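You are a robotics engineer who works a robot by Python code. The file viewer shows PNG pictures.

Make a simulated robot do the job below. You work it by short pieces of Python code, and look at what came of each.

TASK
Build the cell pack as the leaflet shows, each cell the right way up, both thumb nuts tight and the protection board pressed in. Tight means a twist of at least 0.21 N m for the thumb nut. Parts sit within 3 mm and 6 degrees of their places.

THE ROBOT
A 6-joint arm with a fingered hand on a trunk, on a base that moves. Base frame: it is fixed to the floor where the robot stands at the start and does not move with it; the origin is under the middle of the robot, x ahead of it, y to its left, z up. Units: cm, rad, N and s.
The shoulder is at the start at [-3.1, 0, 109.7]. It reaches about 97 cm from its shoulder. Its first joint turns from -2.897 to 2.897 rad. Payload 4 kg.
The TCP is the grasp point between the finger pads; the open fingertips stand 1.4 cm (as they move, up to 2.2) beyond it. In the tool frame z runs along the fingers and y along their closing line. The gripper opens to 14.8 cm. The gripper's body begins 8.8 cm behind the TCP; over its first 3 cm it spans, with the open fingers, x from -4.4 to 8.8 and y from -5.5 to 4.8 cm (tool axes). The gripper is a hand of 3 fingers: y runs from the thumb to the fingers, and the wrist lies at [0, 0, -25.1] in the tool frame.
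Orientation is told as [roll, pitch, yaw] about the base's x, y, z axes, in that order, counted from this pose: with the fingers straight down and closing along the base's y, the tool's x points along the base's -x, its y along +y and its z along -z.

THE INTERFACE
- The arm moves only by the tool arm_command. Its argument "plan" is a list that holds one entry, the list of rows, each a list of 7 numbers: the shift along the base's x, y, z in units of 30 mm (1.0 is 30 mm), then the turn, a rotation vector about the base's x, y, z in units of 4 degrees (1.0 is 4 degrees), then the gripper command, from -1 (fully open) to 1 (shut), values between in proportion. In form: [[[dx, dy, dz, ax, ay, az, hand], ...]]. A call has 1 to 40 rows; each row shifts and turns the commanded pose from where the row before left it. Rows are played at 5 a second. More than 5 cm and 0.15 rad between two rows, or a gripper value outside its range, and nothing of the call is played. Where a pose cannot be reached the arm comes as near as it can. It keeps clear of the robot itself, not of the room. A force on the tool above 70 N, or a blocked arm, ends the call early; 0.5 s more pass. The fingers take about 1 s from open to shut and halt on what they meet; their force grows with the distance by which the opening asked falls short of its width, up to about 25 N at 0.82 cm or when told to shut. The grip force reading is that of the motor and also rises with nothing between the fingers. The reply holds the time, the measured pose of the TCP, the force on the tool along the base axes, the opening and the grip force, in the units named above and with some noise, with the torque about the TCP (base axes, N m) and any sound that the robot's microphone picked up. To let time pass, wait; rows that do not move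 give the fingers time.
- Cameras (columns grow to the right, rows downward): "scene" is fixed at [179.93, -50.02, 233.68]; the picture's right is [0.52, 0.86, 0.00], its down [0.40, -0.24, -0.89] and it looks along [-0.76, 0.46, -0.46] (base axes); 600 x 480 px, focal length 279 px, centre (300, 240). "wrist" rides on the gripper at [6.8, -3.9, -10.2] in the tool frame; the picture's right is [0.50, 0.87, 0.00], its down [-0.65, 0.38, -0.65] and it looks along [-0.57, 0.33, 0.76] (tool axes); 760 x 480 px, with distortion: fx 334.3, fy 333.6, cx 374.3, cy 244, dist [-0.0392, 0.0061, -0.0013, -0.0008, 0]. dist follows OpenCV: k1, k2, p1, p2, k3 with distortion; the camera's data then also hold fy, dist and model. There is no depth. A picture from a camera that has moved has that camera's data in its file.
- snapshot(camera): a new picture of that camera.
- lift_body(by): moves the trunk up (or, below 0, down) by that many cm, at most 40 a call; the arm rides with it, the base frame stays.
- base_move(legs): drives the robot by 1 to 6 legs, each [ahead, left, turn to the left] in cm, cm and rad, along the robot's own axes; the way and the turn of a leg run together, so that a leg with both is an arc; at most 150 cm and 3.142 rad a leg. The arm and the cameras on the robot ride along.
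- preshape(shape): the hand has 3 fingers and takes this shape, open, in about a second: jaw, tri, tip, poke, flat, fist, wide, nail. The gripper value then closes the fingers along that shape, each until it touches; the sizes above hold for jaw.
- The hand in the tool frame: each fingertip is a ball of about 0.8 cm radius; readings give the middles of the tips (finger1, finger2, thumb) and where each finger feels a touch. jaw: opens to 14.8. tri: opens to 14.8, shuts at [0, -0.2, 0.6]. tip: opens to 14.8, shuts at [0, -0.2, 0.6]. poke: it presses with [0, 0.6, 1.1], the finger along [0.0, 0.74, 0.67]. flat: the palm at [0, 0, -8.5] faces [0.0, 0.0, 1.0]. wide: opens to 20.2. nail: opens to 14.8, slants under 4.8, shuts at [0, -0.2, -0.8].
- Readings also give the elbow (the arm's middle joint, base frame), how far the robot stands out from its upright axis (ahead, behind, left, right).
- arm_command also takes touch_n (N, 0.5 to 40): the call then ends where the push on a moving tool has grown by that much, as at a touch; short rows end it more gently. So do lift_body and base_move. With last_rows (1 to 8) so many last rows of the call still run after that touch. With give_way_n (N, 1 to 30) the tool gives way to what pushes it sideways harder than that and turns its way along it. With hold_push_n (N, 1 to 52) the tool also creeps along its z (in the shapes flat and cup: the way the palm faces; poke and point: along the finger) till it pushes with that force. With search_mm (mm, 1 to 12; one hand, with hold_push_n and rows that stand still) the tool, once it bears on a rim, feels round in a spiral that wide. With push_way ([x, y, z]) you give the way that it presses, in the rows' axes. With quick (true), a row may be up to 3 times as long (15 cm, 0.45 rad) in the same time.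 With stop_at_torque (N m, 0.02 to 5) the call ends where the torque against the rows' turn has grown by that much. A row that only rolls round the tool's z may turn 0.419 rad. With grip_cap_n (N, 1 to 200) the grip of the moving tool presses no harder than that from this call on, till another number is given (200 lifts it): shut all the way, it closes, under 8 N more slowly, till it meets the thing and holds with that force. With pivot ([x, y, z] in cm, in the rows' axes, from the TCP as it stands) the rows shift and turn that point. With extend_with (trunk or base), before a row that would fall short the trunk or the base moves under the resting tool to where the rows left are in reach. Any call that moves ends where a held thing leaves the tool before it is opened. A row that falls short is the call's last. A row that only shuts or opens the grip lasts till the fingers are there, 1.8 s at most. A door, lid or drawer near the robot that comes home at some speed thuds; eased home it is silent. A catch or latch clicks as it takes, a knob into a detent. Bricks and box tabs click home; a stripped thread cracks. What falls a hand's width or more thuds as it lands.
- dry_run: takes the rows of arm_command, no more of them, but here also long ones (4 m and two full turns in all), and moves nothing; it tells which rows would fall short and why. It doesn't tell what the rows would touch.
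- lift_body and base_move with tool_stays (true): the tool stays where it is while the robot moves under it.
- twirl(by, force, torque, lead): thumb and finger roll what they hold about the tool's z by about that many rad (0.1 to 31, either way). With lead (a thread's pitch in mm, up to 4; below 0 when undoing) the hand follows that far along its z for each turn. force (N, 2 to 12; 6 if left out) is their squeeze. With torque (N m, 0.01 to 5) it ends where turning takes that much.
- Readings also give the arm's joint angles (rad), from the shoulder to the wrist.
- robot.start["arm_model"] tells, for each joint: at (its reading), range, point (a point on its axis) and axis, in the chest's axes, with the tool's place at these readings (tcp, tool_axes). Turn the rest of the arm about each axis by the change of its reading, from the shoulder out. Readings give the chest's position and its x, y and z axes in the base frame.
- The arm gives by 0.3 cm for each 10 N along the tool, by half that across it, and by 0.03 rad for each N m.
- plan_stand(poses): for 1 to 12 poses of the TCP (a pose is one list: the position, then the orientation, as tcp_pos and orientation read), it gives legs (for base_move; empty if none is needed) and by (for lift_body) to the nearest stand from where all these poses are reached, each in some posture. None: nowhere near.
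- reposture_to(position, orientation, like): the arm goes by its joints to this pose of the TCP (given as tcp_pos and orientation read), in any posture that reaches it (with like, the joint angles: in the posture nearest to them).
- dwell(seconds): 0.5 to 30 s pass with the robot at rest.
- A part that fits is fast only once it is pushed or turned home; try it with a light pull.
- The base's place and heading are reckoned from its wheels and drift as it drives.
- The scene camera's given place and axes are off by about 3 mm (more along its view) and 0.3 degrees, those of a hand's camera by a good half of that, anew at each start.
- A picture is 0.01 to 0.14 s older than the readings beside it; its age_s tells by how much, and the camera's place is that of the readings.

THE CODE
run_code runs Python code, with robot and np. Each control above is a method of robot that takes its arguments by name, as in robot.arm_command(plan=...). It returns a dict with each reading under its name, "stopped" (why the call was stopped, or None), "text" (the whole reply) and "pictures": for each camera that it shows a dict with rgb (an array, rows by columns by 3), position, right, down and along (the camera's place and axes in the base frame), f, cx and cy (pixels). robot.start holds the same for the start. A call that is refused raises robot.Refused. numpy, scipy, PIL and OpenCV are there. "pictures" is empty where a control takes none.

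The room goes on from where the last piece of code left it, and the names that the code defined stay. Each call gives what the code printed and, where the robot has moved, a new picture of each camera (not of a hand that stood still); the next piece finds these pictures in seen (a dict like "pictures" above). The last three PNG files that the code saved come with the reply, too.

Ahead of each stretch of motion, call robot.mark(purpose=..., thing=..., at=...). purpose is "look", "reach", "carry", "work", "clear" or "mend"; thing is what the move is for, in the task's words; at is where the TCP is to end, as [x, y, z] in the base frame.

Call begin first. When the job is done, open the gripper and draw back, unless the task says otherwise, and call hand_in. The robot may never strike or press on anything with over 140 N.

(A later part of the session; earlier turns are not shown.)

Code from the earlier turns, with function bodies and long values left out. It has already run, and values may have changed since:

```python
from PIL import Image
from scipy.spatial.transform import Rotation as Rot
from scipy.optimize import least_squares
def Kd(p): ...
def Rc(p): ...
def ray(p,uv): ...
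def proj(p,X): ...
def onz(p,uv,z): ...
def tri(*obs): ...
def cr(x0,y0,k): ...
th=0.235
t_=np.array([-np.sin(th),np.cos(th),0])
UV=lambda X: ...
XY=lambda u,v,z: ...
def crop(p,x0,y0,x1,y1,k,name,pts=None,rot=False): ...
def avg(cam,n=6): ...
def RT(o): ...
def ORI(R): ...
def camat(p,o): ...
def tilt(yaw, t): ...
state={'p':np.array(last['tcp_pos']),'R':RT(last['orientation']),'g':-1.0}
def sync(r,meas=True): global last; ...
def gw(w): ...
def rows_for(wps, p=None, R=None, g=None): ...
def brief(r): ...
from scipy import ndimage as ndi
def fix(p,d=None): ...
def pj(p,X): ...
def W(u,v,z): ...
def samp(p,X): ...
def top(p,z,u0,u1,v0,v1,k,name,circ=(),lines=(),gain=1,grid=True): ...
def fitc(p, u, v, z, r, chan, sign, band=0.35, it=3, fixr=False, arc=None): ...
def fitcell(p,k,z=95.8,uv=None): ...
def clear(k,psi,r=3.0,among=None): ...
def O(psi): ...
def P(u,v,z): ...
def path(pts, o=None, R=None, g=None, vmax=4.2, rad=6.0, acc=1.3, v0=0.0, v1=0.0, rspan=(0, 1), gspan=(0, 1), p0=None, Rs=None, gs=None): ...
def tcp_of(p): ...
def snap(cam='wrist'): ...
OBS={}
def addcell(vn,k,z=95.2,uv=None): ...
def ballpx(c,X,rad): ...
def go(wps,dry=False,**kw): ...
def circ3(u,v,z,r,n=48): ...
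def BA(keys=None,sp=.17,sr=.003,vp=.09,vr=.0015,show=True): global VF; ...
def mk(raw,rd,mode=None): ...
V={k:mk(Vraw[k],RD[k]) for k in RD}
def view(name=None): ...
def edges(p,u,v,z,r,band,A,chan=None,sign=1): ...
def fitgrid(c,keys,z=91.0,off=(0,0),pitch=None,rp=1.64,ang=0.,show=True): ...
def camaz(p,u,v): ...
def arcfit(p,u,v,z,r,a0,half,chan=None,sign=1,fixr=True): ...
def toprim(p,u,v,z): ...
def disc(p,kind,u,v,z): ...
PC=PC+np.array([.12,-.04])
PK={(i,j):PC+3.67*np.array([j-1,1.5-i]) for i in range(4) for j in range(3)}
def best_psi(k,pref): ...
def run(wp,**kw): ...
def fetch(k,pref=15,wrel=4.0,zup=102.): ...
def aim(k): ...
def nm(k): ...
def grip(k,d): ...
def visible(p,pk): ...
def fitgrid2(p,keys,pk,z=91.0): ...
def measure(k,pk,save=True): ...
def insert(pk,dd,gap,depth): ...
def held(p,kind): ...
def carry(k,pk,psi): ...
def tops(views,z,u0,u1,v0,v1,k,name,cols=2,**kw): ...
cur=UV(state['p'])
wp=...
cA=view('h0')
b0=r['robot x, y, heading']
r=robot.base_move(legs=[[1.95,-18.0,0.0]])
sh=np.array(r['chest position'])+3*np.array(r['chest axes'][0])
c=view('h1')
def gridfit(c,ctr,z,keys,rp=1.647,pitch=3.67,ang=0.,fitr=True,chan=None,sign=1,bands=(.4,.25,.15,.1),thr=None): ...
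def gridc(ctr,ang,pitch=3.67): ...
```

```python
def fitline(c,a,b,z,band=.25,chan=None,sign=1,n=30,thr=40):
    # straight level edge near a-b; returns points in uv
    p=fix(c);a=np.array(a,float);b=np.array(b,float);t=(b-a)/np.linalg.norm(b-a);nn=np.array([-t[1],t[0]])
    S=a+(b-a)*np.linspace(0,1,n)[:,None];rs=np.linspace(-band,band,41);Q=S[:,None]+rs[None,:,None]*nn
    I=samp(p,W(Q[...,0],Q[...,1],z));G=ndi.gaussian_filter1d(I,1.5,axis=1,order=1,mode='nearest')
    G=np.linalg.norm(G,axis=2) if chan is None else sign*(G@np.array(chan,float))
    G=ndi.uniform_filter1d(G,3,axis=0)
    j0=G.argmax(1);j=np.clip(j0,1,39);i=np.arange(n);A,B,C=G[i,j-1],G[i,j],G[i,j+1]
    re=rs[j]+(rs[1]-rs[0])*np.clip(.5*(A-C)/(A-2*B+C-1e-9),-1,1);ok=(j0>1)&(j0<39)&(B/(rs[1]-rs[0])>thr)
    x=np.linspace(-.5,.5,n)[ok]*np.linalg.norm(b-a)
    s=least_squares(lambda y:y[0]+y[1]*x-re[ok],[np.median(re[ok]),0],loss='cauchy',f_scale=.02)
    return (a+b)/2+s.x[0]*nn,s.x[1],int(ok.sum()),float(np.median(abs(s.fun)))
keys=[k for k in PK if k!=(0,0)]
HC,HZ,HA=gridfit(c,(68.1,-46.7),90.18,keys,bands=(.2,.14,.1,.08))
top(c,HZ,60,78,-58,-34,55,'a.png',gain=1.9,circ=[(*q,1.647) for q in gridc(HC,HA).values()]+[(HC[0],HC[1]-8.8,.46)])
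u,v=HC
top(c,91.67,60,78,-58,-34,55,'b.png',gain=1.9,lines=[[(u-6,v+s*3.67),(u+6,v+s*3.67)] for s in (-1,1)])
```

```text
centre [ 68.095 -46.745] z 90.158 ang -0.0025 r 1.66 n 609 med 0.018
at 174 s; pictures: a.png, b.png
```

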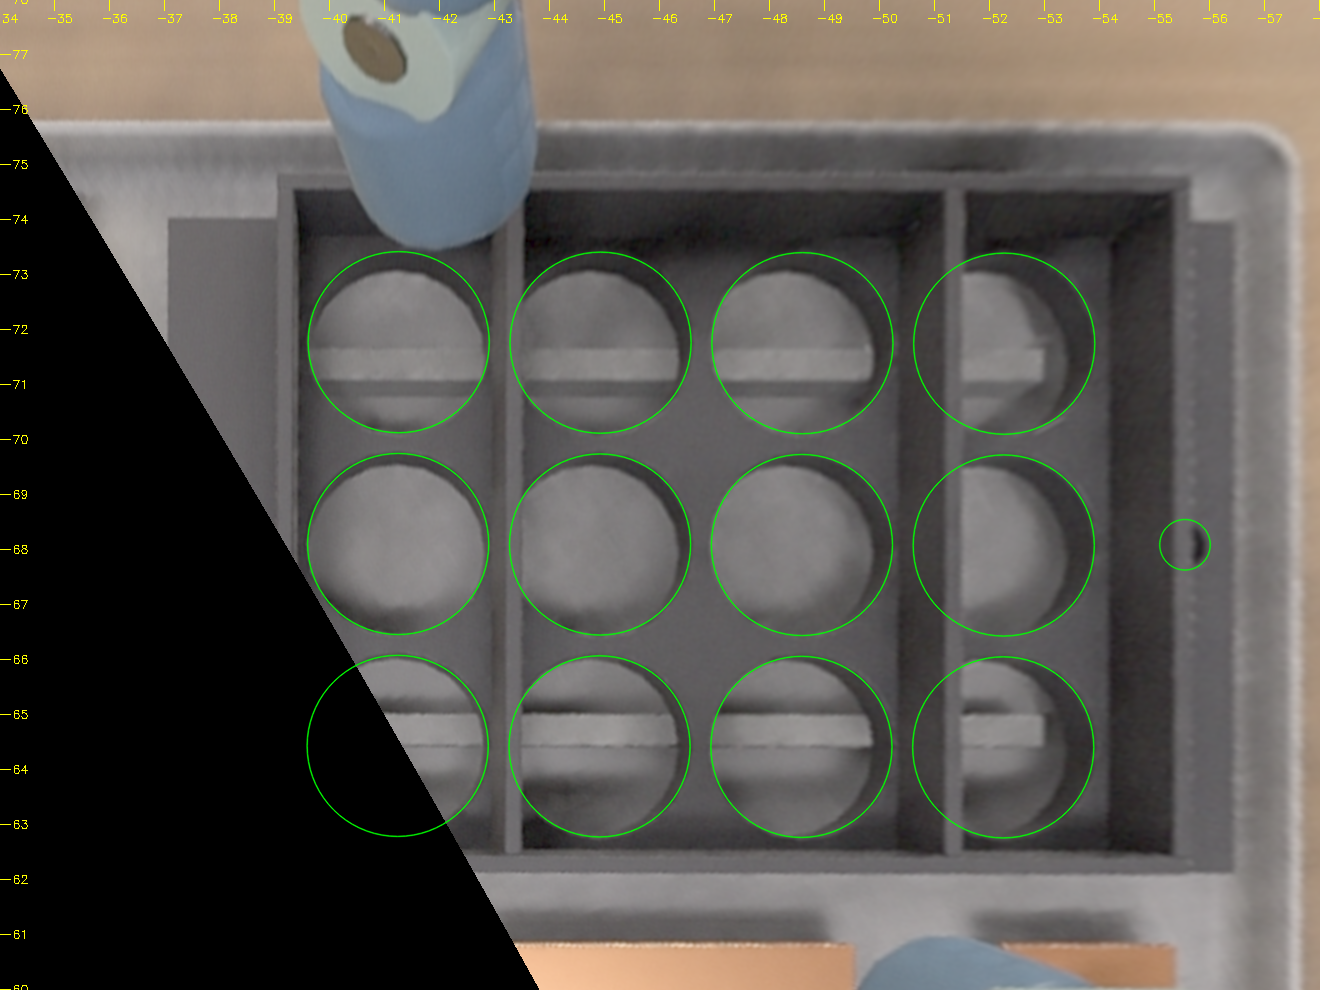

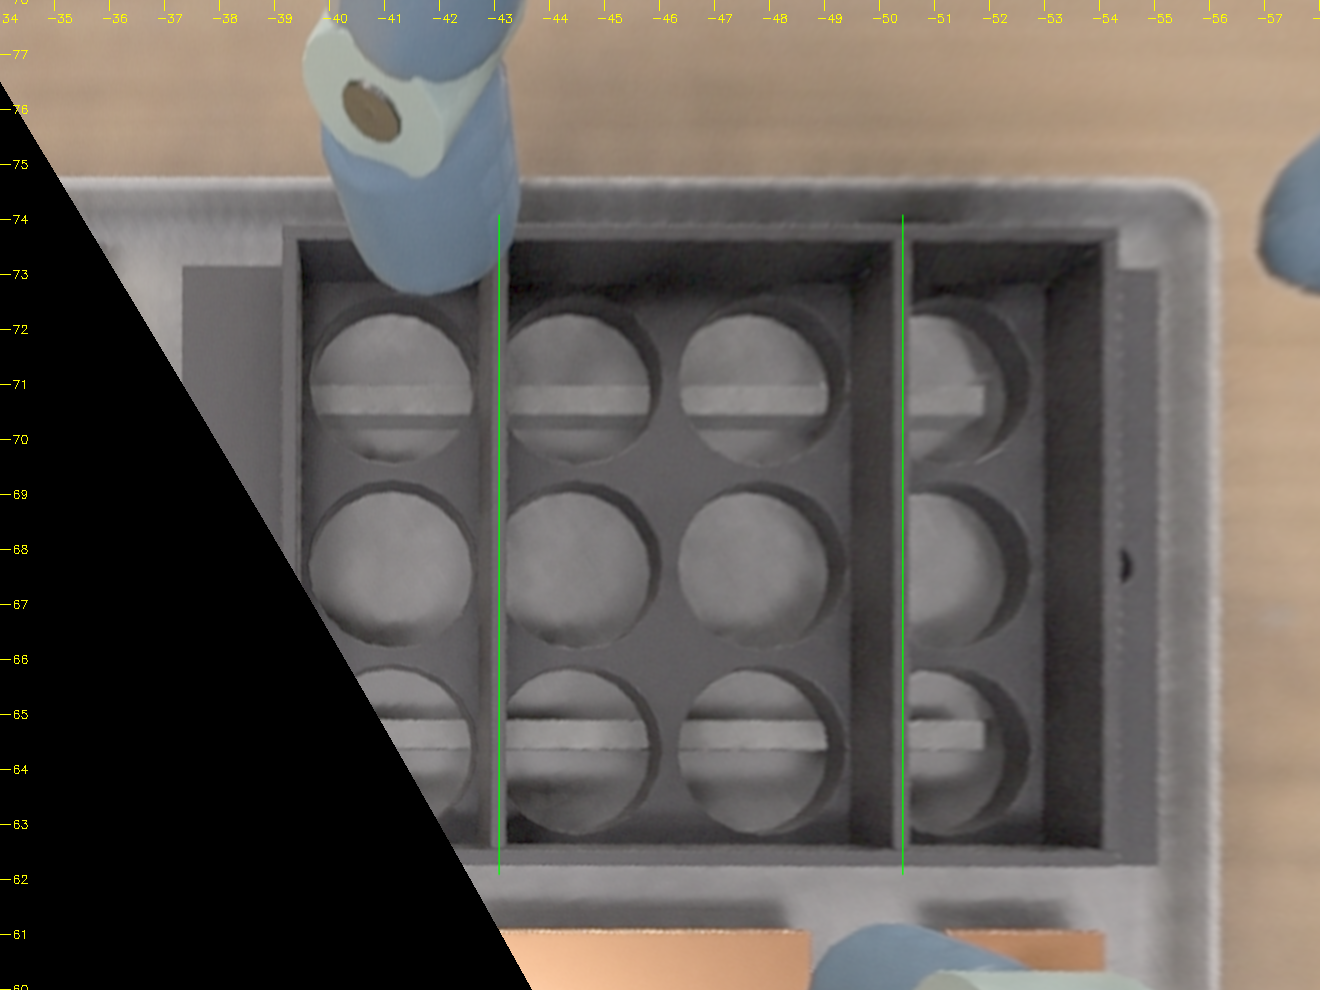

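```python
def resync(c=None):
    # set the book-kept pose to the best estimate of the true one
    c=view() if c is None else c
    state['p'],state['R']=tcp_of(fix(c));print('resync',UV(state['p']),ORI(state['R'])-[0,0,th])
resync(c)
oH=[0,0,th-np.pi/2+HA]
tg=P(HC[0]-1.29,HC[1],91.68)
r=run(path([tg+[0,0,3.5],tg],o=oH,vmax=2.4,acc=1.0,rad=2))
c=view('h2');tp,Rt_=tcp_of(fix(c));print(UV(tp),ORI(Rt_)-oH)
HC2,HZ2,HA2=gridfit(c,HC,HZ,[k for k in PK if k[0]>0 or k[1]>0],bands=(.25,.14,.1,.08))
print('rel',HC2-UV(tp)[:2],HZ2-tp[2])
```

```text
resync [ 67.639 -46.974  97.876] [ 0.003 -0.003 -1.575]
t 175.3 tcp [75.95, -30.0, 91.6] uv [ 66.877 -46.86   91.6  ] o [0.003, -0.001, -1.341] F [0.0, 0.1, -0.2] T [0.0, 0.0, -0.02] w 10.85 gf 0.0 stop None
  tips [[5.4, 3.11, 0.59], [-5.39, 3.08, 0.63], [-0.01, -6.29, 0.54]] q [0.328, 1.086, 0.0, 0.876, 0.026, 1.108, -0.454] {}
  err [ 0.072 -0.115 -0.08 ]
[ 66.82  -46.888  91.644] [ 0.003 -0.002 -0.002]
centre [ 68.076 -46.717] z 90.082 ang -0.0036 r 1.664 n 579 med 0.018
rel [1.256 0.171] -1.562279159488142
at 175 s; pictures: scene, wrist
```

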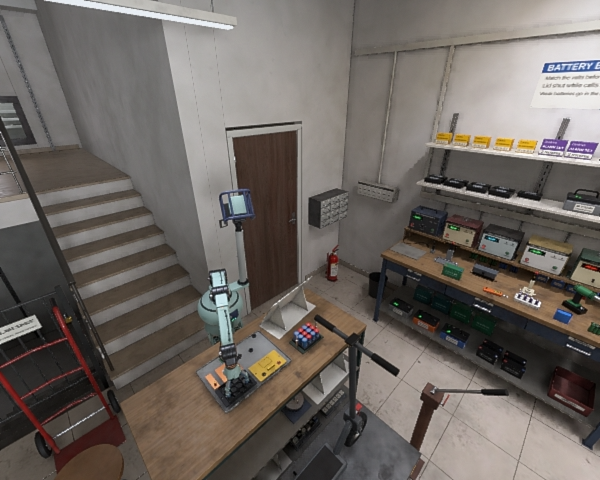

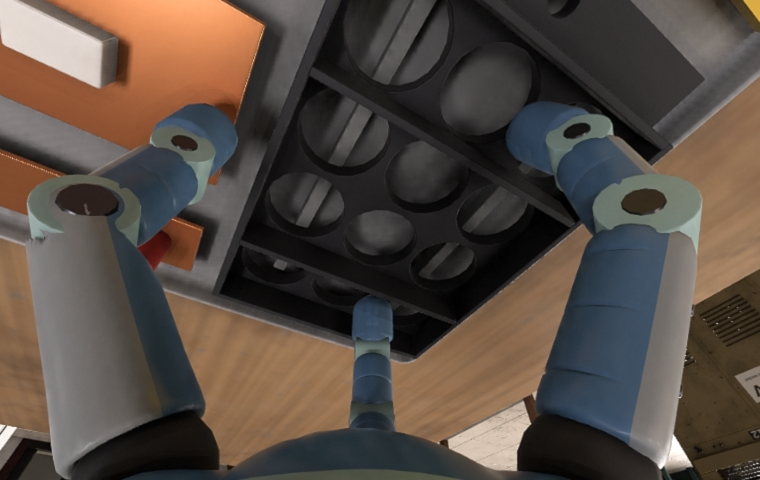

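```python
r=go([dict(p=state['p']+P(-.02,.14,-.03),n=1),dict(g=1.0,n=1),dict(n=2)],grip_cap_n=16)
c=view('h3');tp,Rt_=tcp_of(fix(c));print(UV(tp),ORI(Rt_)-oH)
HC2,HZ2,HA2=gridfit(c,HC,HZ,[k for k in PK if k[0]>0 or k[1]>0],bands=(.3,.2,.14,.1,.08))
print('rel',HC2-UV(tp)[:2],HZ2-tp[2])
```

```text
t 177.6 tcp [75.95, -30.02, 91.63] uv [ 66.873 -46.879  91.63 ] o [0.003, -0.001, -1.341] F [-0.9, -0.9, 0.3] T [-0.01, 0.04, -0.02] w 8.2 gf 16.3 stop None
  tips [[4.29, 2.49, 0.64], [-4.34, 2.4, 0.66], [0.01, -4.87, 0.62]] q [0.325, 1.084, 0.0, 0.881, 0.026, 1.107, -0.452] {'touch': [[3.85, 2.37, 0.59], [-3.95, 2.44, 0.61], [0.02, -4.26, 0.55]]}
  err [ 0.087 -0.274 -0.02 ]
[ 66.84  -46.803  91.65 ] [ 0.003 -0.003 -0.001]
centre [ 68.235 -46.767] z 90.084 ang -0.0031 r 1.661 n 569 med 0.018
rel [1.395 0.035] -1.5659269135678358
at 178 s; pictures: scene, wrist
```

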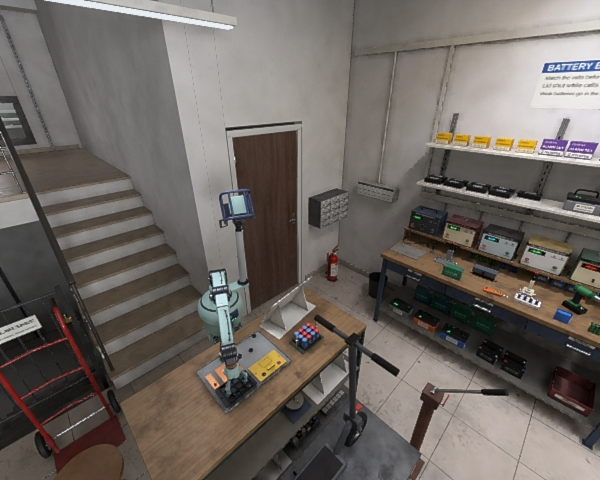

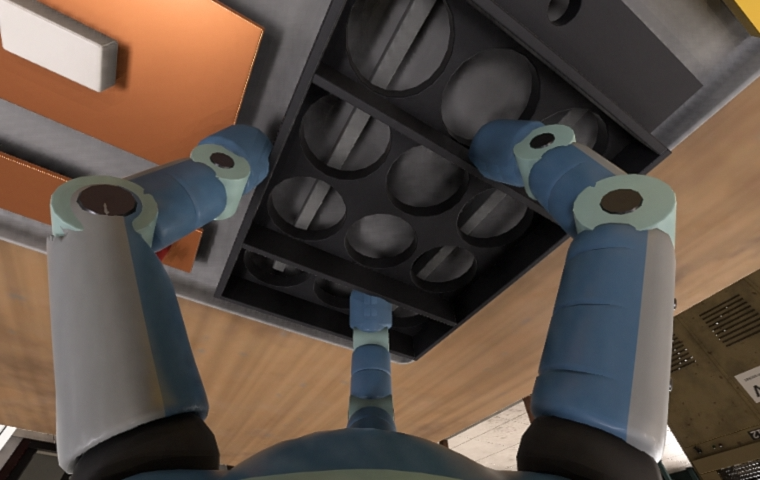

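```python
f=fitc(cA,68.17,-37.4,90.15,.46,(1,1,1),-1,band=.3,it=4);print('left hole, old frame',np.array(f[:4]))
f2=fitc(c,HC2[0],HC2[1]+8.8,HZ2,.46,(1,1,1),-1,band=.25,it=4,arc=(-170,10));print('left hole rel',np.array(f2[:4])-[*HC2,0,0])
o0=gridfit(cA,(68.2,-46.2),90.15,[(0,0),(0,1),(0,2),(1,0),(1,1),(1,2)],bands=(.3,.2,.12,.08),fitr=False)
OFF=np.array([(68.095+68.076)/2,-46.73+8.8])-np.array(f[:2]);print('OFF',OFF)
PCb=PC+OFF
tg=P(PCb[0]-1.395,PCb[1]-.035,102.7);cur=UV(state['p'])
robot.mark(purpose="carry",thing="top holder",at=list(P(PCb[0]-1.4,PCb[1],97.6)))
wp=path([P(cur[0],cur[1],97),P(68.3,-24,103.6),P(UV(tg)[0],0,103.6),tg],o=[0,0,th-np.pi/2],rad=[3.5,7,4],vmax=3.4,acc=.8)
r=run(wp);c=view('h4');tp,Rt_=tcp_of(fix(c));print(UV(tp),ORI(Rt_)-oH)
```

```text
left hole, old frame [ 68.159 -37.376   0.452   0.008]
left hole rel [0.033 8.687 0.462 0.003]
centre [ 68.11 -45.99] z 90.252 ang 0.0009 r 1.647 n 206 med 0.014
OFF [-0.074 -0.554]
t 182.2 tcp [66.71, 21.35, 102.69] uv [ 69.848   5.23  102.69 ] o [0.0, 0.004, -1.34] F [0.4, 1.1, -0.8] T [-0.02, 0.0, -0.01] w 8.09 gf 15.8 stop None
  tips [[4.29, 2.49, 0.64], [-4.45, 2.5, 0.59], [-0.02, -4.64, 0.53]] q [-0.459, 0.977, 0.0, 0.777, -0.028, 1.325, 0.351] {'touch': [[3.77, 2.47, 0.62], [-3.91, 2.51, 0.62], [0.01, -4.19, 0.51]]}
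  err [-0.064 -0.101 -0.01 ]
[ 69.842   5.25  102.76 ] [-0.002  0.002 -0.002]
at 182 s; pictures: scene, wrist
```

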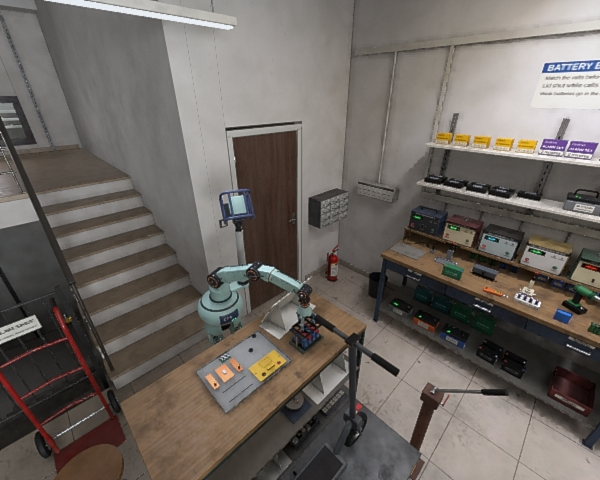

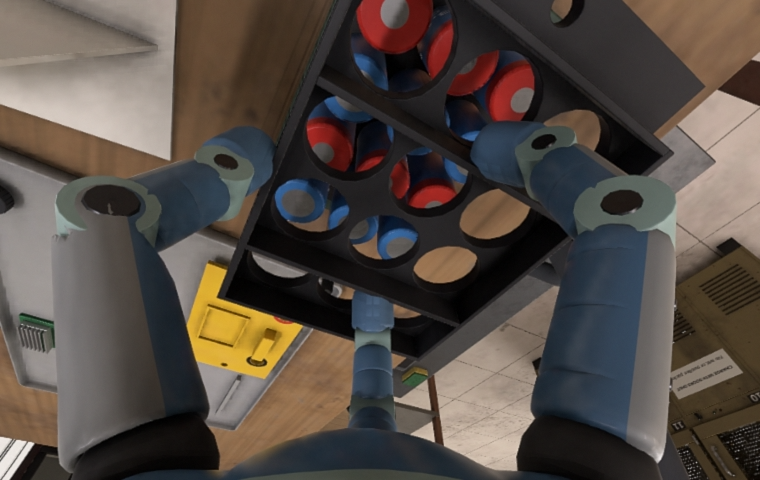

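```python
tpu=UV(tp)
HC4,HZ4,HA4=gridfit(c,tpu[:2]+[1.5,.03],tpu[2]-1.57,[k for k in PK if k[0]<3],bands=(.3,.2,.12,.08))
print('rel',HC4-tpu[:2],HZ4-tpu[2])
top(c,HZ4,63,79,-5,17,55,'a.png',gain=1.6,circ=[(*q,1.647) for q in gridc(HC4,HA4).values()]+[(HC4[0]-HA4*8.75,HC4[1]+8.75,.46)])
top(c,96.07,63,79,-5,17,55,'b.png',gain=1.3,circ=[(*q,(.607,1.0)[k[0]%2]) for k,q in gridc(PCb,0).items()])
```

```text
centre [71.382  5.283] z 101.138 ang -0.0008 r 1.668 n 505 med 0.018
rel [1.54  0.033] -1.6221772114515431
at 182 s; pictures: a.png, b.png
```

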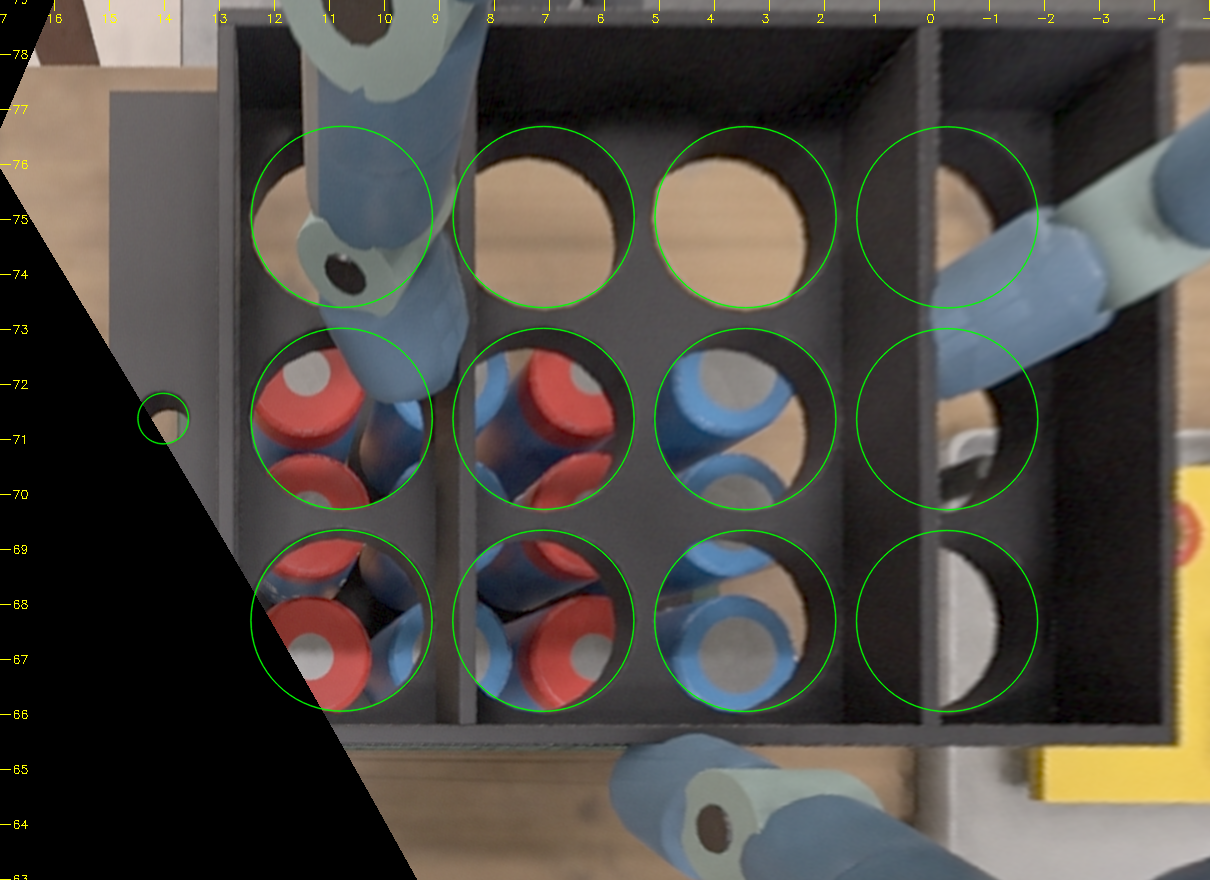

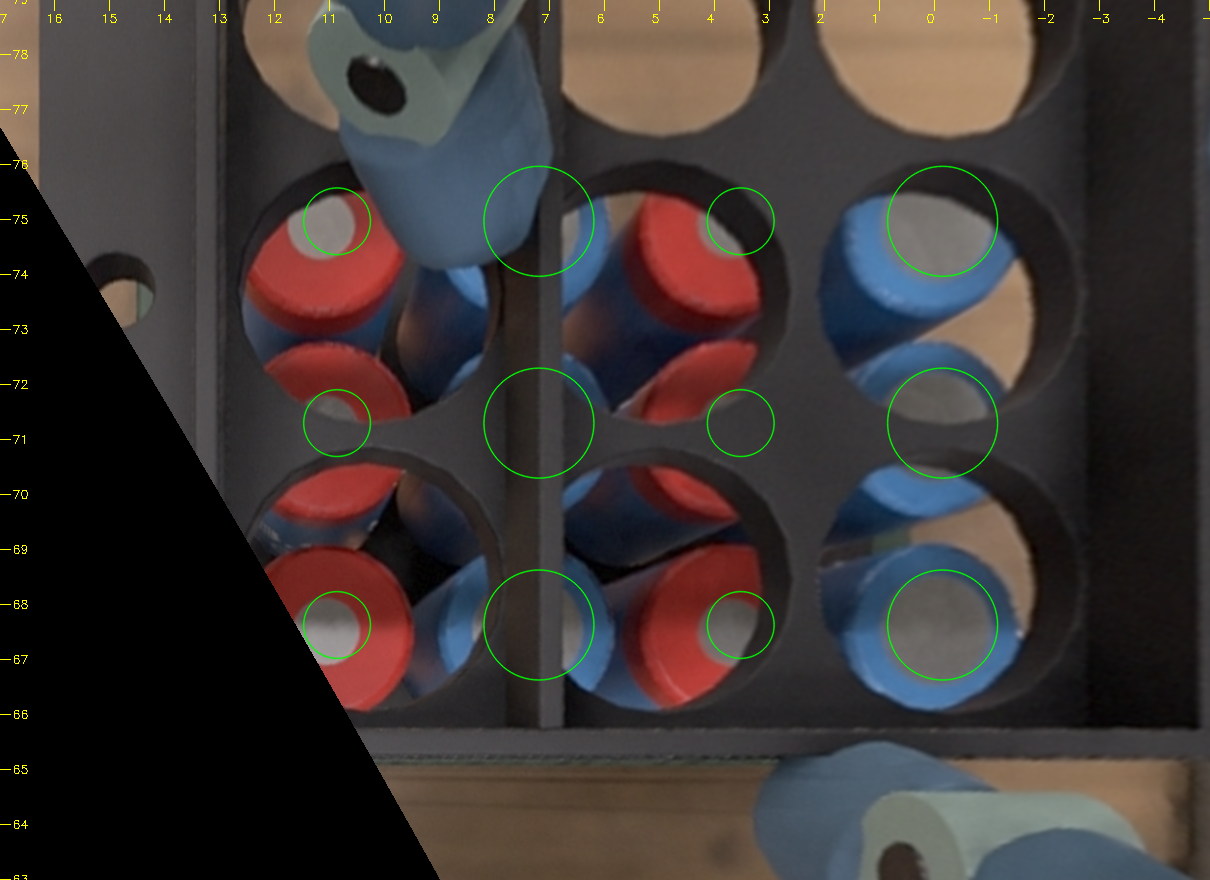

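```python
def capfit(c,ctr,keys,z=96.07,zw=10):
    p=fix(c);x=np.array([ctr[0],ctr[1],0,1.]);A=np.linspace(0,2*np.pi,72,endpoint=False)
    def cen(x,k):
        a=np.array([k[1]-1,1.5-k[0]])*3.67*x[3];return x[:2]+np.array([a[0]-x[2]*a[1],a[1]+x[2]*a[0]])
    rr=lambda k:(.607,1.002)[k[0]%2]
    for band in (.25,.16,.12):
        E={k:edges(p,*cen(x,k),z,rr(k),band,A,*(((1,0,-1),-1) if k[0]%2==0 else ((1,0,-1),1))) for k in keys}
        for k in keys:
            if len(E[k]):
                d=E[k]-cen(x,k);d/=np.linalg.norm(d,axis=1)[:,None];Qi=E[k]-.13*d;Qo=E[k]+.13*d
                ci=samp(p,W(Qi[:,0],Qi[:,1],z));co=samp(p,W(Qo[:,0],Qo[:,1],z))
                ok=(np.ptp(ci,axis=1)<28)&(ci.mean(1)>85)&((co[:,0]-co[:,1]>70) if k[0]%2==0 else (co[:,2]-co[:,0]>45));E[k]=E[k][ok]
        s=least_squares(lambda x:np.concatenate([np.linalg.norm(E[k]-cen(x,k),axis=1)-rr(k)*x[3] for k in keys if len(E[k])]+[[(x[3]-1)*zw]]),x,loss='cauchy',f_scale=.04);x=s.x
    for k in keys:
        if len(E[k])>12:
            y=least_squares(lambda y:np.linalg.norm(E[k]-y,axis=1)-rr(k)*x[3],cen(x,k),loss='cauchy',f_scale=.02).x;print('  ',k,len(E[k]),y-cen(x,k))
    cam=UV(p['position']);cc_=cam[:2]+(x[:2]-cam[:2])/x[3];zz=cam[2]-(cam[2]-z)/x[3]
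    print('pack centre',cc_,'z',round(zz,3),'ang',round(x[2],4),'at fixed z',x[:2]);return cc_,zz,x[2]
PC4,PZ4,PA4=capfit(c,PCb+[-.08,.15],list(PK))
print('move',PC4-HC4,PA4-HA4)
```

```text
(0, 0) 21 [ 0.05  -0.046]
   (0, 2) 39 [-0.01   0.015]
   (2, 2) 23 [ 0.013 -0.009]
   (3, 2) 38 [-0.024 -0.01 ]
pack centre [71.137  5.642] z 96.304 ang 0.0025 at fixed z [71.209  5.552]
move [-0.246  0.359] 0.0032541570669823634
at 182 s; pictures: none, as the robot has not moved
```

```python
def capfit(c,ctr,keys,z=96.15,zw=10,show=True):
    p=fix(c);x=np.array([ctr[0],ctr[1],0,1.]);A=np.linspace(0,2*np.pi,72,endpoint=False)
    def cen(x,k):
        a=np.array([k[1]-1,1.5-k[0]])*3.67*x[3];return x[:2]+np.array([a[0]-x[2]*a[1],a[1]+x[2]*a[0]])
    rr=lambda k:(.607,1.002)[k[0]%2]
    for band in (.25,.16,.12):
        E={k:edges(p,*cen(x,k),z,rr(k),band,A,*(((1,0,-1),-1) if k[0]%2==0 else ((1,0,-1),1))) for k in keys}
        for k in keys:
            if len(E[k]):
                d=E[k]-cen(x,k);d/=np.linalg.norm(d,axis=1)[:,None];Qi=E[k]-.16*d;Qo=E[k]+.16*d
                ci=samp(p,W(Qi[:,0],Qi[:,1],z));co=samp(p,W(Qo[:,0],Qo[:,1],z))
                ok=(np.ptp(ci,axis=1)<30)&(ci.mean(1)>60)&((co[:,0]-co[:,1]>50) if k[0]%2==0 else (co[:,2]-co[:,0]>35));E[k]=E[k][ok]
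        s=least_squares(lambda x:np.concatenate([np.linalg.norm(E[k]-cen(x,k),axis=1)-rr(k)*x[3] for k in keys if len(E[k])]+[[(x[3]-1)*zw]]),x,loss='cauchy',f_scale=.06);x=s.x
    for k in keys:
        if len(E[k])>10 and show:
            y=least_squares(lambda y:np.linalg.norm(E[k]-y,axis=1)-rr(k)*x[3],cen(x,k),loss='cauchy',f_scale=.02).x;print('  ',k,len(E[k]),y-cen(x,k))
    cam=UV(p['position']);cc_=cam[:2]+(x[:2]-cam[:2])/x[3];zz=cam[2]-(cam[2]-z)/x[3]
    print('pack centre',cc_,'z',round(zz,3),'ang',round(x[2],4),'at fixed z',x[:2]);return cc_,zz,x[2]
PC4,PZ4,PA4=capfit(c,PCb+[-.12,.2],list(PK))
print('old frame p30:');capfit(V['p30'],PC,[k for k in PK if k!=(3,0)]);capfit(V['p31'],PC,[k for k in PK if k[0]<3],show=False)
def plane6(c,circles,ctr,z,ang,bands=(.12,.08)):
    # circles: list of (du,dv,r) in the part's plane
    p=fix(c);A=np.linspace(0,2*np.pi,60,endpoint=False);cam=UV(p['position'])
    D=[];I=[]
    for i,(a,b,rr) in enumerate(circles):
        E=edges(p,ctr[0]+a-ang*b,ctr[1]+b+ang*a,z,rr,bands[-1],A)
        D+=list(np.c_[E,np.full(len(E),z)]-cam);I+=[i]*len(E)
    D=np.array(D);C=np.array(circles)[I]
    def res(x):
        R=Rot.from_rotvec(x[3:6]).as_matrix();o=R.T@(cam-x[:3]);d=D@R;Q=o+d*(-o[2]/d[:,2])[:,None]
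        return np.hypot(Q[:,0]-C[:,0],Q[:,1]-C[:,1])-C[:,2]-x[6]
    s=least_squares(res,[*ctr,z,0,0,ang,0],loss='cauchy',f_scale=.02);print('pose',s.x,'med',np.median(abs(s.fun)),len(s.fun));return s.x
circs=[((k[1]-1)*3.67,(1.5-k[0])*3.67,1.66) for k in PK if k[0]<3]
x6=plane6(c,circs,HC4,HZ4,HA4);plane6(V['h3'],circs,HC2,HZ2,HA2)
print('move',PC4-x6[:2],PA4-x6[5])
```

```text
(0, 0) 45 [ 0.017 -0.022]
   (0, 1) 15 [-0.017 -0.026]
   (0, 2) 45 [-0.008  0.027]
   (1, 0) 13 [0.04 0.02]
   (2, 0) 24 [-0.006  0.002]
   (2, 2) 25 [ 0.004 -0.02 ]
   (3, 0) 70 [ 0.012 -0.009]
   (3, 1) 28 [0.    0.021]
   (3, 2) 39 [-0.041 -0.034]
pack centre [71.168  5.621] z 96.252 ang 0.0041 at fixed z [71.199  5.582]
old frame p30:
   (0, 0) 21 [-0.009 -0.035]
   (0, 1) 15 [ 0.01  -0.036]
   (1, 0) 72 [ 0.01  -0.004]
   (1, 1) 72 [-0.014  0.029]
   (2, 0) 63 [-0.014 -0.032]
   (2, 2) 33 [-0.007  0.019]
   (3, 1) 39 [0.034 0.012]
   (3, 2) 65 [-0.026 -0.032]
pack centre [71.269  5.78 ] z 96.214 ang 0.0026 at fixed z [71.315  5.835]
pack centre [71.446  5.903] z 96.206 ang 0.0022 at fixed z [71.46   5.957]
pose [ 71.372   5.294 101.164   0.005   0.006  -0.001   0.006] med 0.01595055761629438 504
pose [ 68.238 -46.771  90.081   0.004   0.001  -0.003   0.003] med 0.015397834092387486 506
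move [-0.204  0.327] 0.005310303210929153
at 182 s; pictures: none, as the robot has not moved
```

```python
def rotz(a,R=None): return Rot.from_rotvec([0,0,a]).as_matrix()@(state['R'] if R is None else R)
r=go([dict(p=state['p']+P(-.2,.32,-.5),R=rotz(.004),n=2)],touch_n=3)
c=view('h5');tp,Rt_=tcp_of(fix(c));tpu=UV(tp)
HC5,HZ5,HA5=gridfit(c,tpu[:2]+[1.53,.03],tpu[2]-1.61,[k for k in PK if k[0]<3],bands=(.2,.12,.08),ang=.003)
x6=plane6(c,circs,HC5,HZ5,HA5)
PC5,PZ5,PA5=capfit(c,PC4,list(PK),show=False);print('move',PC5-x6[:2],PA5-x6[5],'height',x6[2]-PZ5)
```

```text
t 182.9 tcp [66.51, 21.66, 102.37] uv [ 69.725   5.578 102.37 ] o [0.001, 0.003, -1.332] F [0.5, 0.1, -2.1] T [-0.01, 0.03, 0.02] w 8.09 gf 15.9 stop None
  tips [[4.28, 2.5, 0.62], [-4.45, 2.5, 0.59], [-0.02, -4.64, 0.53]] q [-0.464, 0.979, 0.0, 0.787, -0.028, 1.312, 0.346] {'touch': [[3.8, 2.6, 0.53], [-3.93, 2.52, 0.61], [-0.03, -4.19, 0.56]]}
  err [ 0.014 -0.073  0.17 ]
centre [71.261  5.65 ] z 100.699 ang 0.0079 r 1.667 n 509 med 0.018
pose [ 71.249   5.663 100.726   0.006   0.005   0.007   0.007] med 0.016582003821142357 507
pack centre [71.196  5.619] z 96.261 ang 0.0047 at fixed z [71.232  5.573]
move [-0.054 -0.043] -0.002701780209421946 height 4.4650966951855935
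at 183 s; pictures: scene, wrist
```

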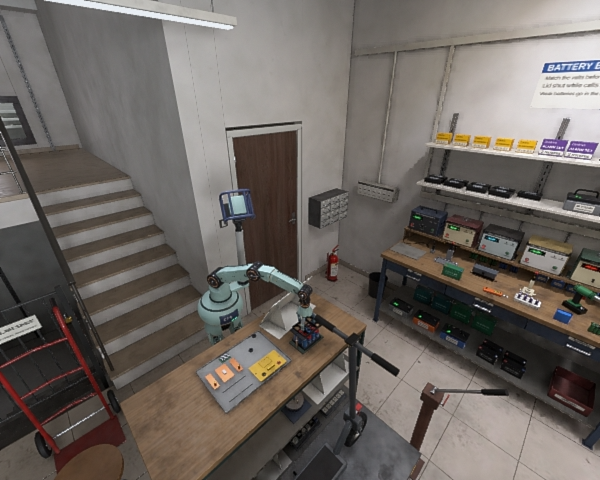

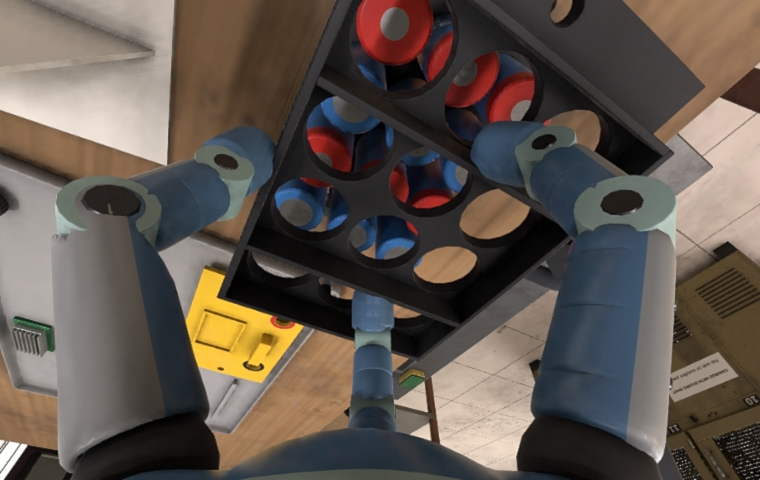

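```python
p0=state['p']+P(-.04,-.03,0)
r=go([dict(p=p0+[0,0,-1.0],R=rotz(-.0015),n=4),dict(p=p0+[0,0,-3.1],n=4),dict(p=p0+[0,0,-4.9],n=7)],touch_n=6)
c=view('h6');tp,Rt_=tcp_of(fix(c));tpu=UV(tp);print(tpu)
```

```text
t 184.9 tcp [66.51, 21.74, 100.37] uv [ 69.744   5.656 100.37 ] o [-0.002, 0.004, -1.333] F [-1.4, -0.8, -1.1] T [-0.03, 0.01, -0.06] w 8.09 gf 16.0 stop stopped in row 7: the force on the tool changed by as much as was asked; the commanded pose now lies on the row's line, as far along as the tool got
  tips [[4.32, 2.57, 0.55], [-4.41, 2.55, 0.59], [0.0, -4.56, 0.58]] q [-0.466, 0.995, 0.0, 0.81, -0.03, 1.274, 0.351] {'touch': [[3.84, 2.61, 0.64], [-3.85, 2.63, 0.62], [-0.02, -4.11, 0.56]]}
  err [0. 0. 0.]
[ 69.677   5.666 100.408]
at 185 s; pictures: scene, wrist
```

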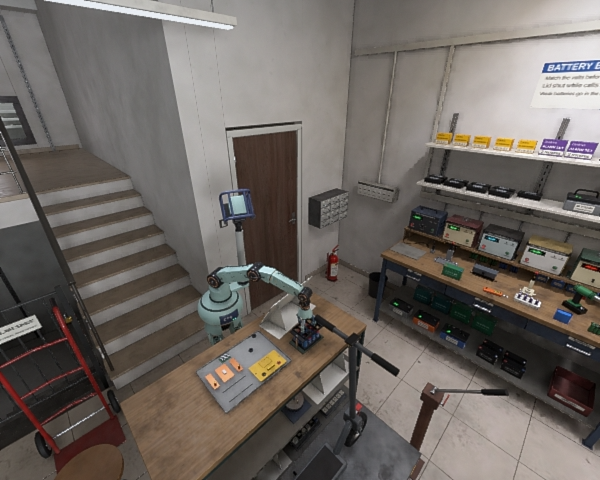

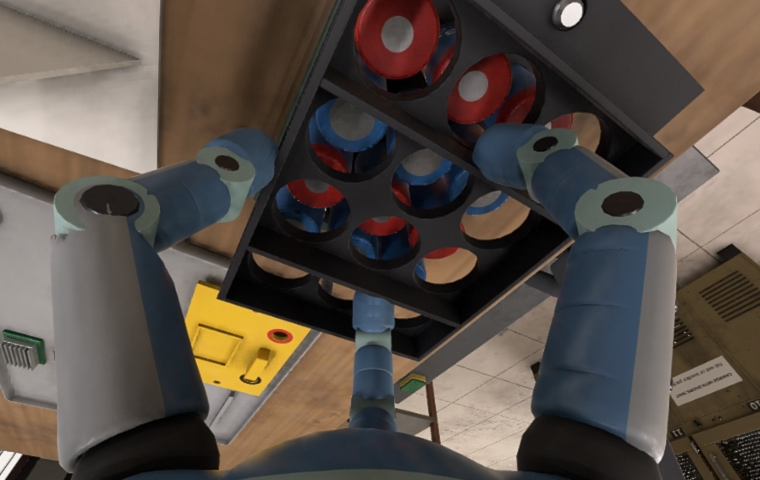

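```python
HC6,HZ6,HA6=gridfit(c,tpu[:2]+[1.6,.03],tpu[2]-1.61,[k for k in PK if k[0]<3],bands=(.2,.12,.08),ang=.003)
x6=plane6(c,circs,HC6,HZ6,HA6)
PC6,PZ6,PA6=capfit(c,PC5,list(PK),show=False);print('move',PC6-x6[:2],PA6-x6[5],'height',x6[2]-PZ6,'rel',x6[:3]-tpu)
crop(snap('scene'),282,305,332,360,16,'b.png')
top(c,99.3,69,74,12,17,100,'a.png',gain=1.4)
```

```text
centre [71.314  5.675] z 98.762 ang 0.0024 r 1.672 n 504 med 0.021
pose [71.295  5.699 98.809  0.004  0.015 -0.     0.009] med 0.014278768172779597 504
pack centre [71.244  5.572] z 96.105 ang 0.005 at fixed z [71.227  5.593]
move [-0.051 -0.127] 0.005376758182237318 height 2.704108414981988 rel [ 1.619  0.033 -1.599]
at 185 s; pictures: b.png, a.png
```

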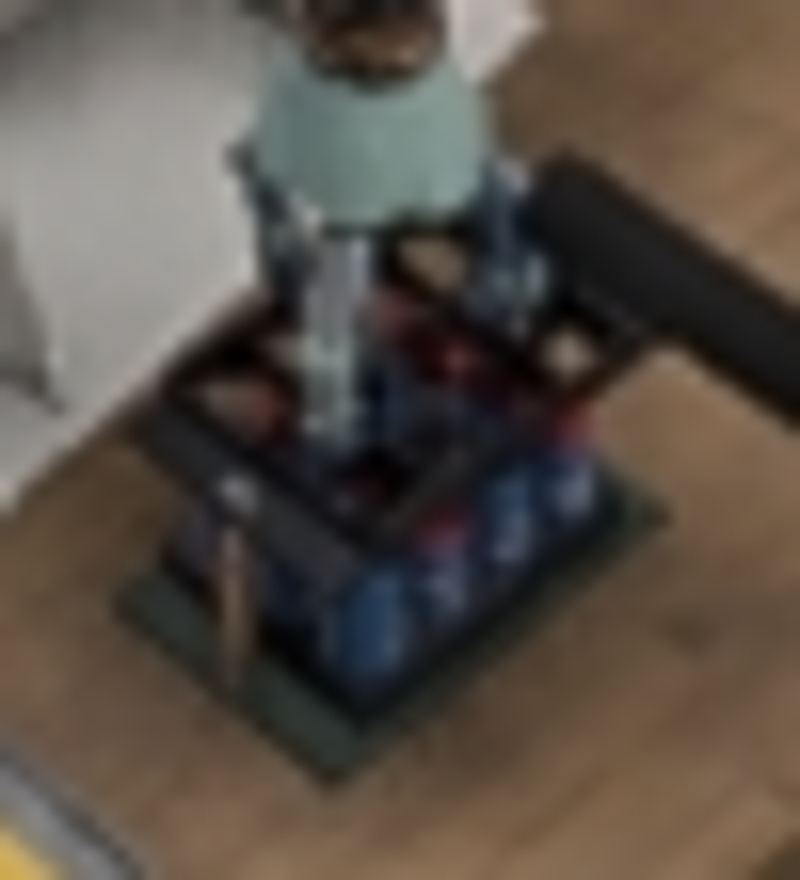

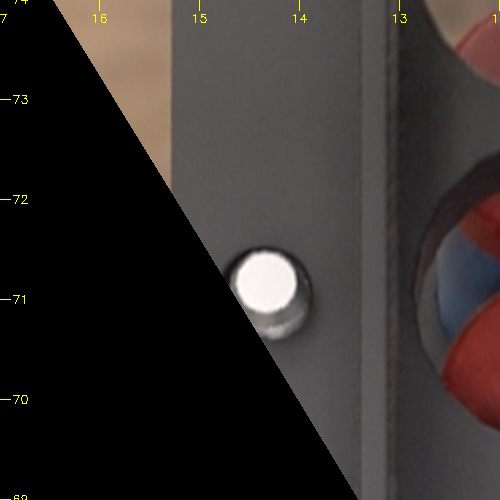

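```python
resync(c)
p0=state['p']+P(-.03,-.03,0);Rl=Rot.from_rotvec(-.010*t_).as_matrix()@rotz(.002)
r=go([dict(p=p0+[0,0,-.4],R=Rl,n=1),dict(p=p0+[0,0,-1.4],n=3),dict(p=p0+[0,0,-3.1],n=6)],touch_n=10,give_way_n=2)
print(r['text'].split('\n')[-2:])
c=view('h7');tp,Rt_=tcp_of(fix(c));tpu=UV(tp);print(tpu)
```

```text
resync [ 69.677   5.666 100.408] [-0.002  0.001 -1.568]
t 186.0 tcp [66.53, 21.89, 100.38] uv [ 69.798   5.797 100.38 ] o [0.019, 0.003, -1.336] F [-0.8, -0.7, 1.7] T [-0.02, -0.01, 0.0] w 8.12 gf 16.1 stop stopped in row 3: the force on the tool changed by as much as was asked; the commanded pose now lies on the row's line, as far along as the tool got
  tips [[4.38, 2.4, 0.63], [-4.41, 2.46, 0.48], [-0.06, -4.78, 0.52]] q [-0.468, 0.981, 0.0, 0.84, -0.037, 1.241, 0.356] {'touch': [[3.77, 2.43, 0.57], [-3.87, 2.4, 0.48], [-0.06, -4.31, 0.66]]}
  err [0. 0. 0.]
['stops so far: 1', "stopped in row 3: the force on the tool changed by as much as was asked; the commanded pose now lies on the row's line, as far along as the tool got"]
[ 69.797   5.717 100.342]
at 186 s; pictures: scene, wrist
```

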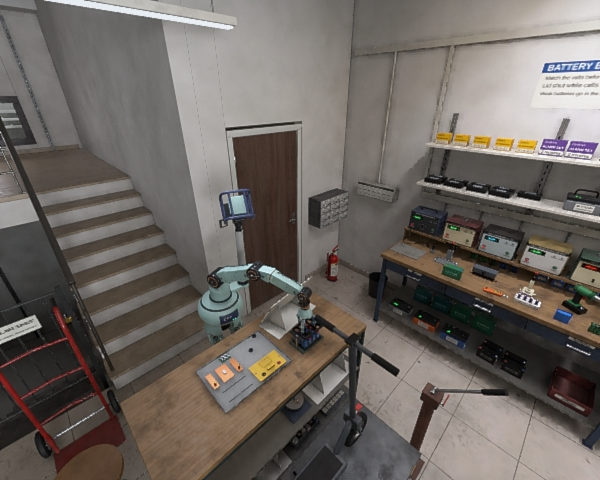

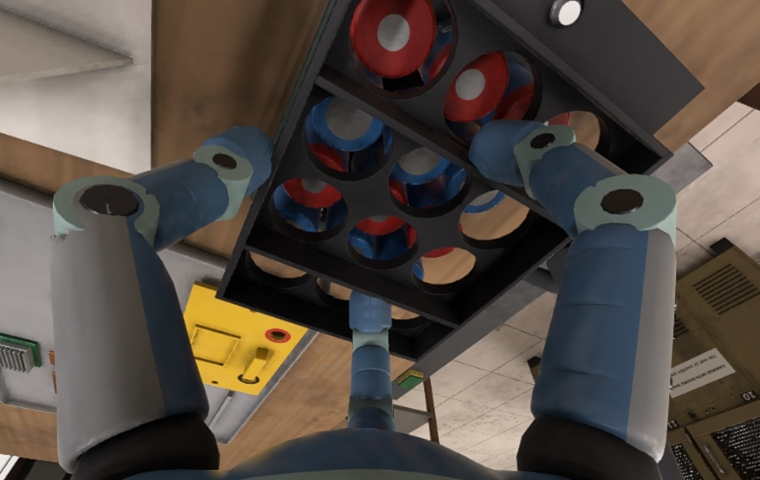

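```python
HC7,HZ7,HA7=gridfit(c,tpu[:2]+[1.55,.0],tpu[2]-1.58,[k for k in PK if k[0]<3],bands=(.25,.2,.12,.08),ang=.003)
x7=plane6(c,circs,HC7,HZ7,HA7)
PC7,PZ7,PA7=capfit(c,PC5,list(PK),show=False);print('move',PC7-x7[:2],PA7-x7[5],'height',x7[2]-PZ7,'rel',x7[:3]-tpu)
# stud heights from the earlier views
for vn,g in (('p20',(71.05,-2.72)),('p32',(71.33,-2.97)),('p31',(71.4,-2.9))):
    f=fitc(V[vn],*g,99.5 if vn!='p31' else 99.25,.28,(1,1,1),1,band=.15,it=4);OBS[vn,'sR']=f[4];print(vn,np.array(f[:4]))
X,e=tri(*[(fix(V[vn]),OBS[vn,'sR']) for vn in ('p20','p32','p31')]);print('right stud top',UV(X),e)
for vn in ('h6','h7'):
    for z in (99.1,99.3):
        f=fitc(V[vn],71.2,14.33,z,.28,(1,1,1),1,band=.15,it=4);print(vn,z,np.array(f[:4]))
for vn,x in (('h6',x6),('h7',x7)):
    R=Rot.from_rotvec(x[3:6]).as_matrix();print(vn,'left hole',x[:3]+R@[0,8.72,0],'bottom',x[:3]+R@[0,8.72,-1])
tops(['h6','h7'],x7[2]+8.7*x7[3],69.5,73,12.5,16,200,'a.png',gain=1.6)
crop(V['p20'],140,70,270,200,8,'b.png')
```

```text
centre [71.289  5.762] z 98.861 ang -0.0049 r 1.668 n 503 med 0.021
pose [71.306  5.748 98.821  0.002 -0.014 -0.002  0.009] med 0.014993657515696078 501
pack centre [71.297  5.607] z 96.094 ang 0.0041 at fixed z [71.275  5.634]
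move [-0.009 -0.14 ] 0.006007721426538118 height 2.7272305139364192 rel [ 1.509  0.031 -1.52 ]
p20 [71.061 -2.712  0.291  0.002]
p32 [71.276 -3.076  0.405  0.024]
p31 [71.44  -2.868  0.301  0.002]
right stud top [71.442 -2.848 99.058] [2.71, 5.3, 2.21]
h6 99.1 [71.27  14.371  0.304  0.002]
h6 99.3 [71.175 14.337  0.299  0.002]
h7 99.1 [71.326 14.407  0.304  0.001]
h7 99.3 [71.228 14.374  0.299  0.001]
h6 left hole [71.299 14.419 98.84 ] bottom [71.284 14.422 97.84 ]
h7 left hole [71.323 14.468 98.836] bottom [71.337 14.469 97.836]
at 186 s; pictures: a.png, b.png
```

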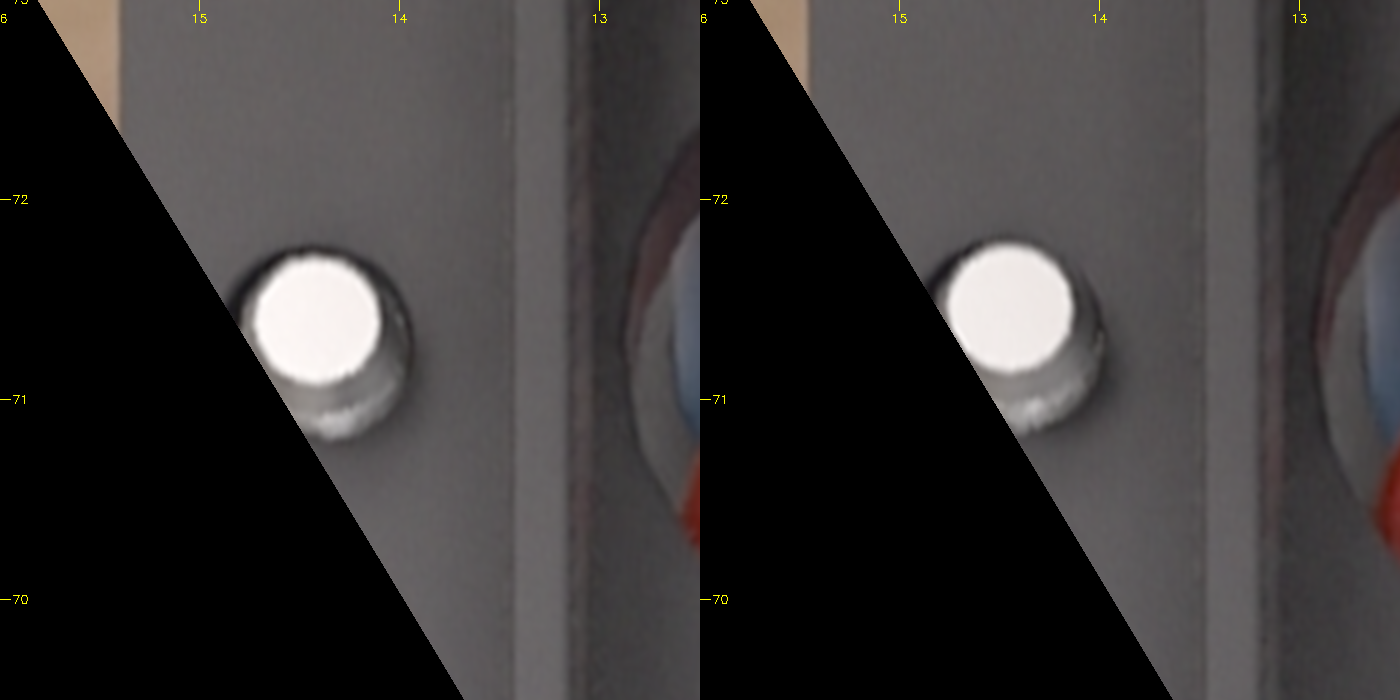

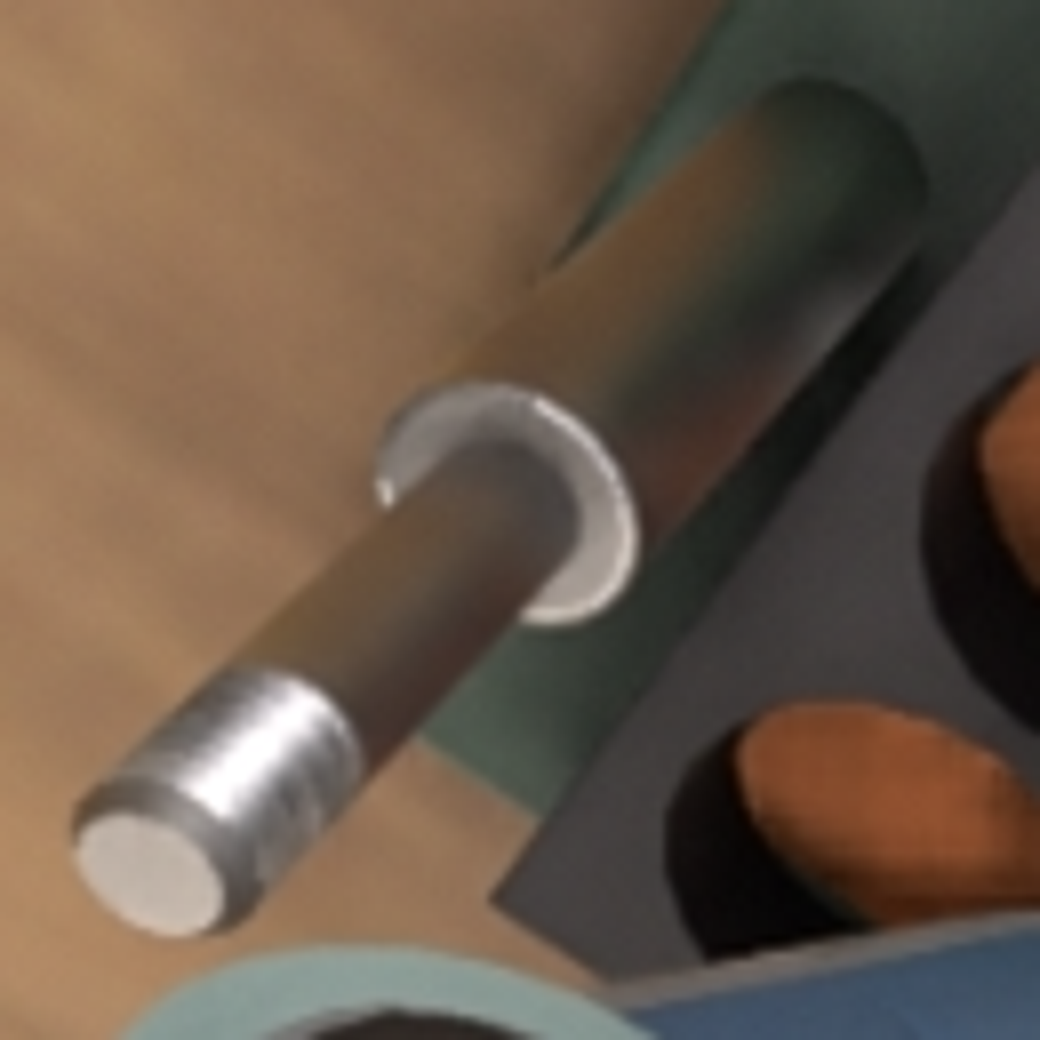

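```python
for vn,x in (('h6',x6),('h7',x7)):
    cc_=V[vn];print(vn,'cam',UV(fix(cc_)['position']),ORI(tcp_of(fix(cc_))[1])-[0,0,th-np.pi/2])
ims=[]
for vn,x in (('h6',x6),('h7',x7)):
    for z in (88.9,x[2]+1.51):
        top(V[vn],z,63.5,67,-6,16,65,'a.png',gain=1.8);ims.append(np.array(Image.open('a.png')))
Image.fromarray(np.vstack(ims)).save('a.png')
top(V['p30'],88.9,63.5,67,-6,16,65,'b.png',gain=1.8)
```

```text
h6 cam [ 65.777  12.441 110.624] [-0.002  0.001  0.003]
h7 cam [ 65.713  12.501 110.48 ] [0.017 0.001 0.001]
at 186 s; pictures: a.png, b.png
```

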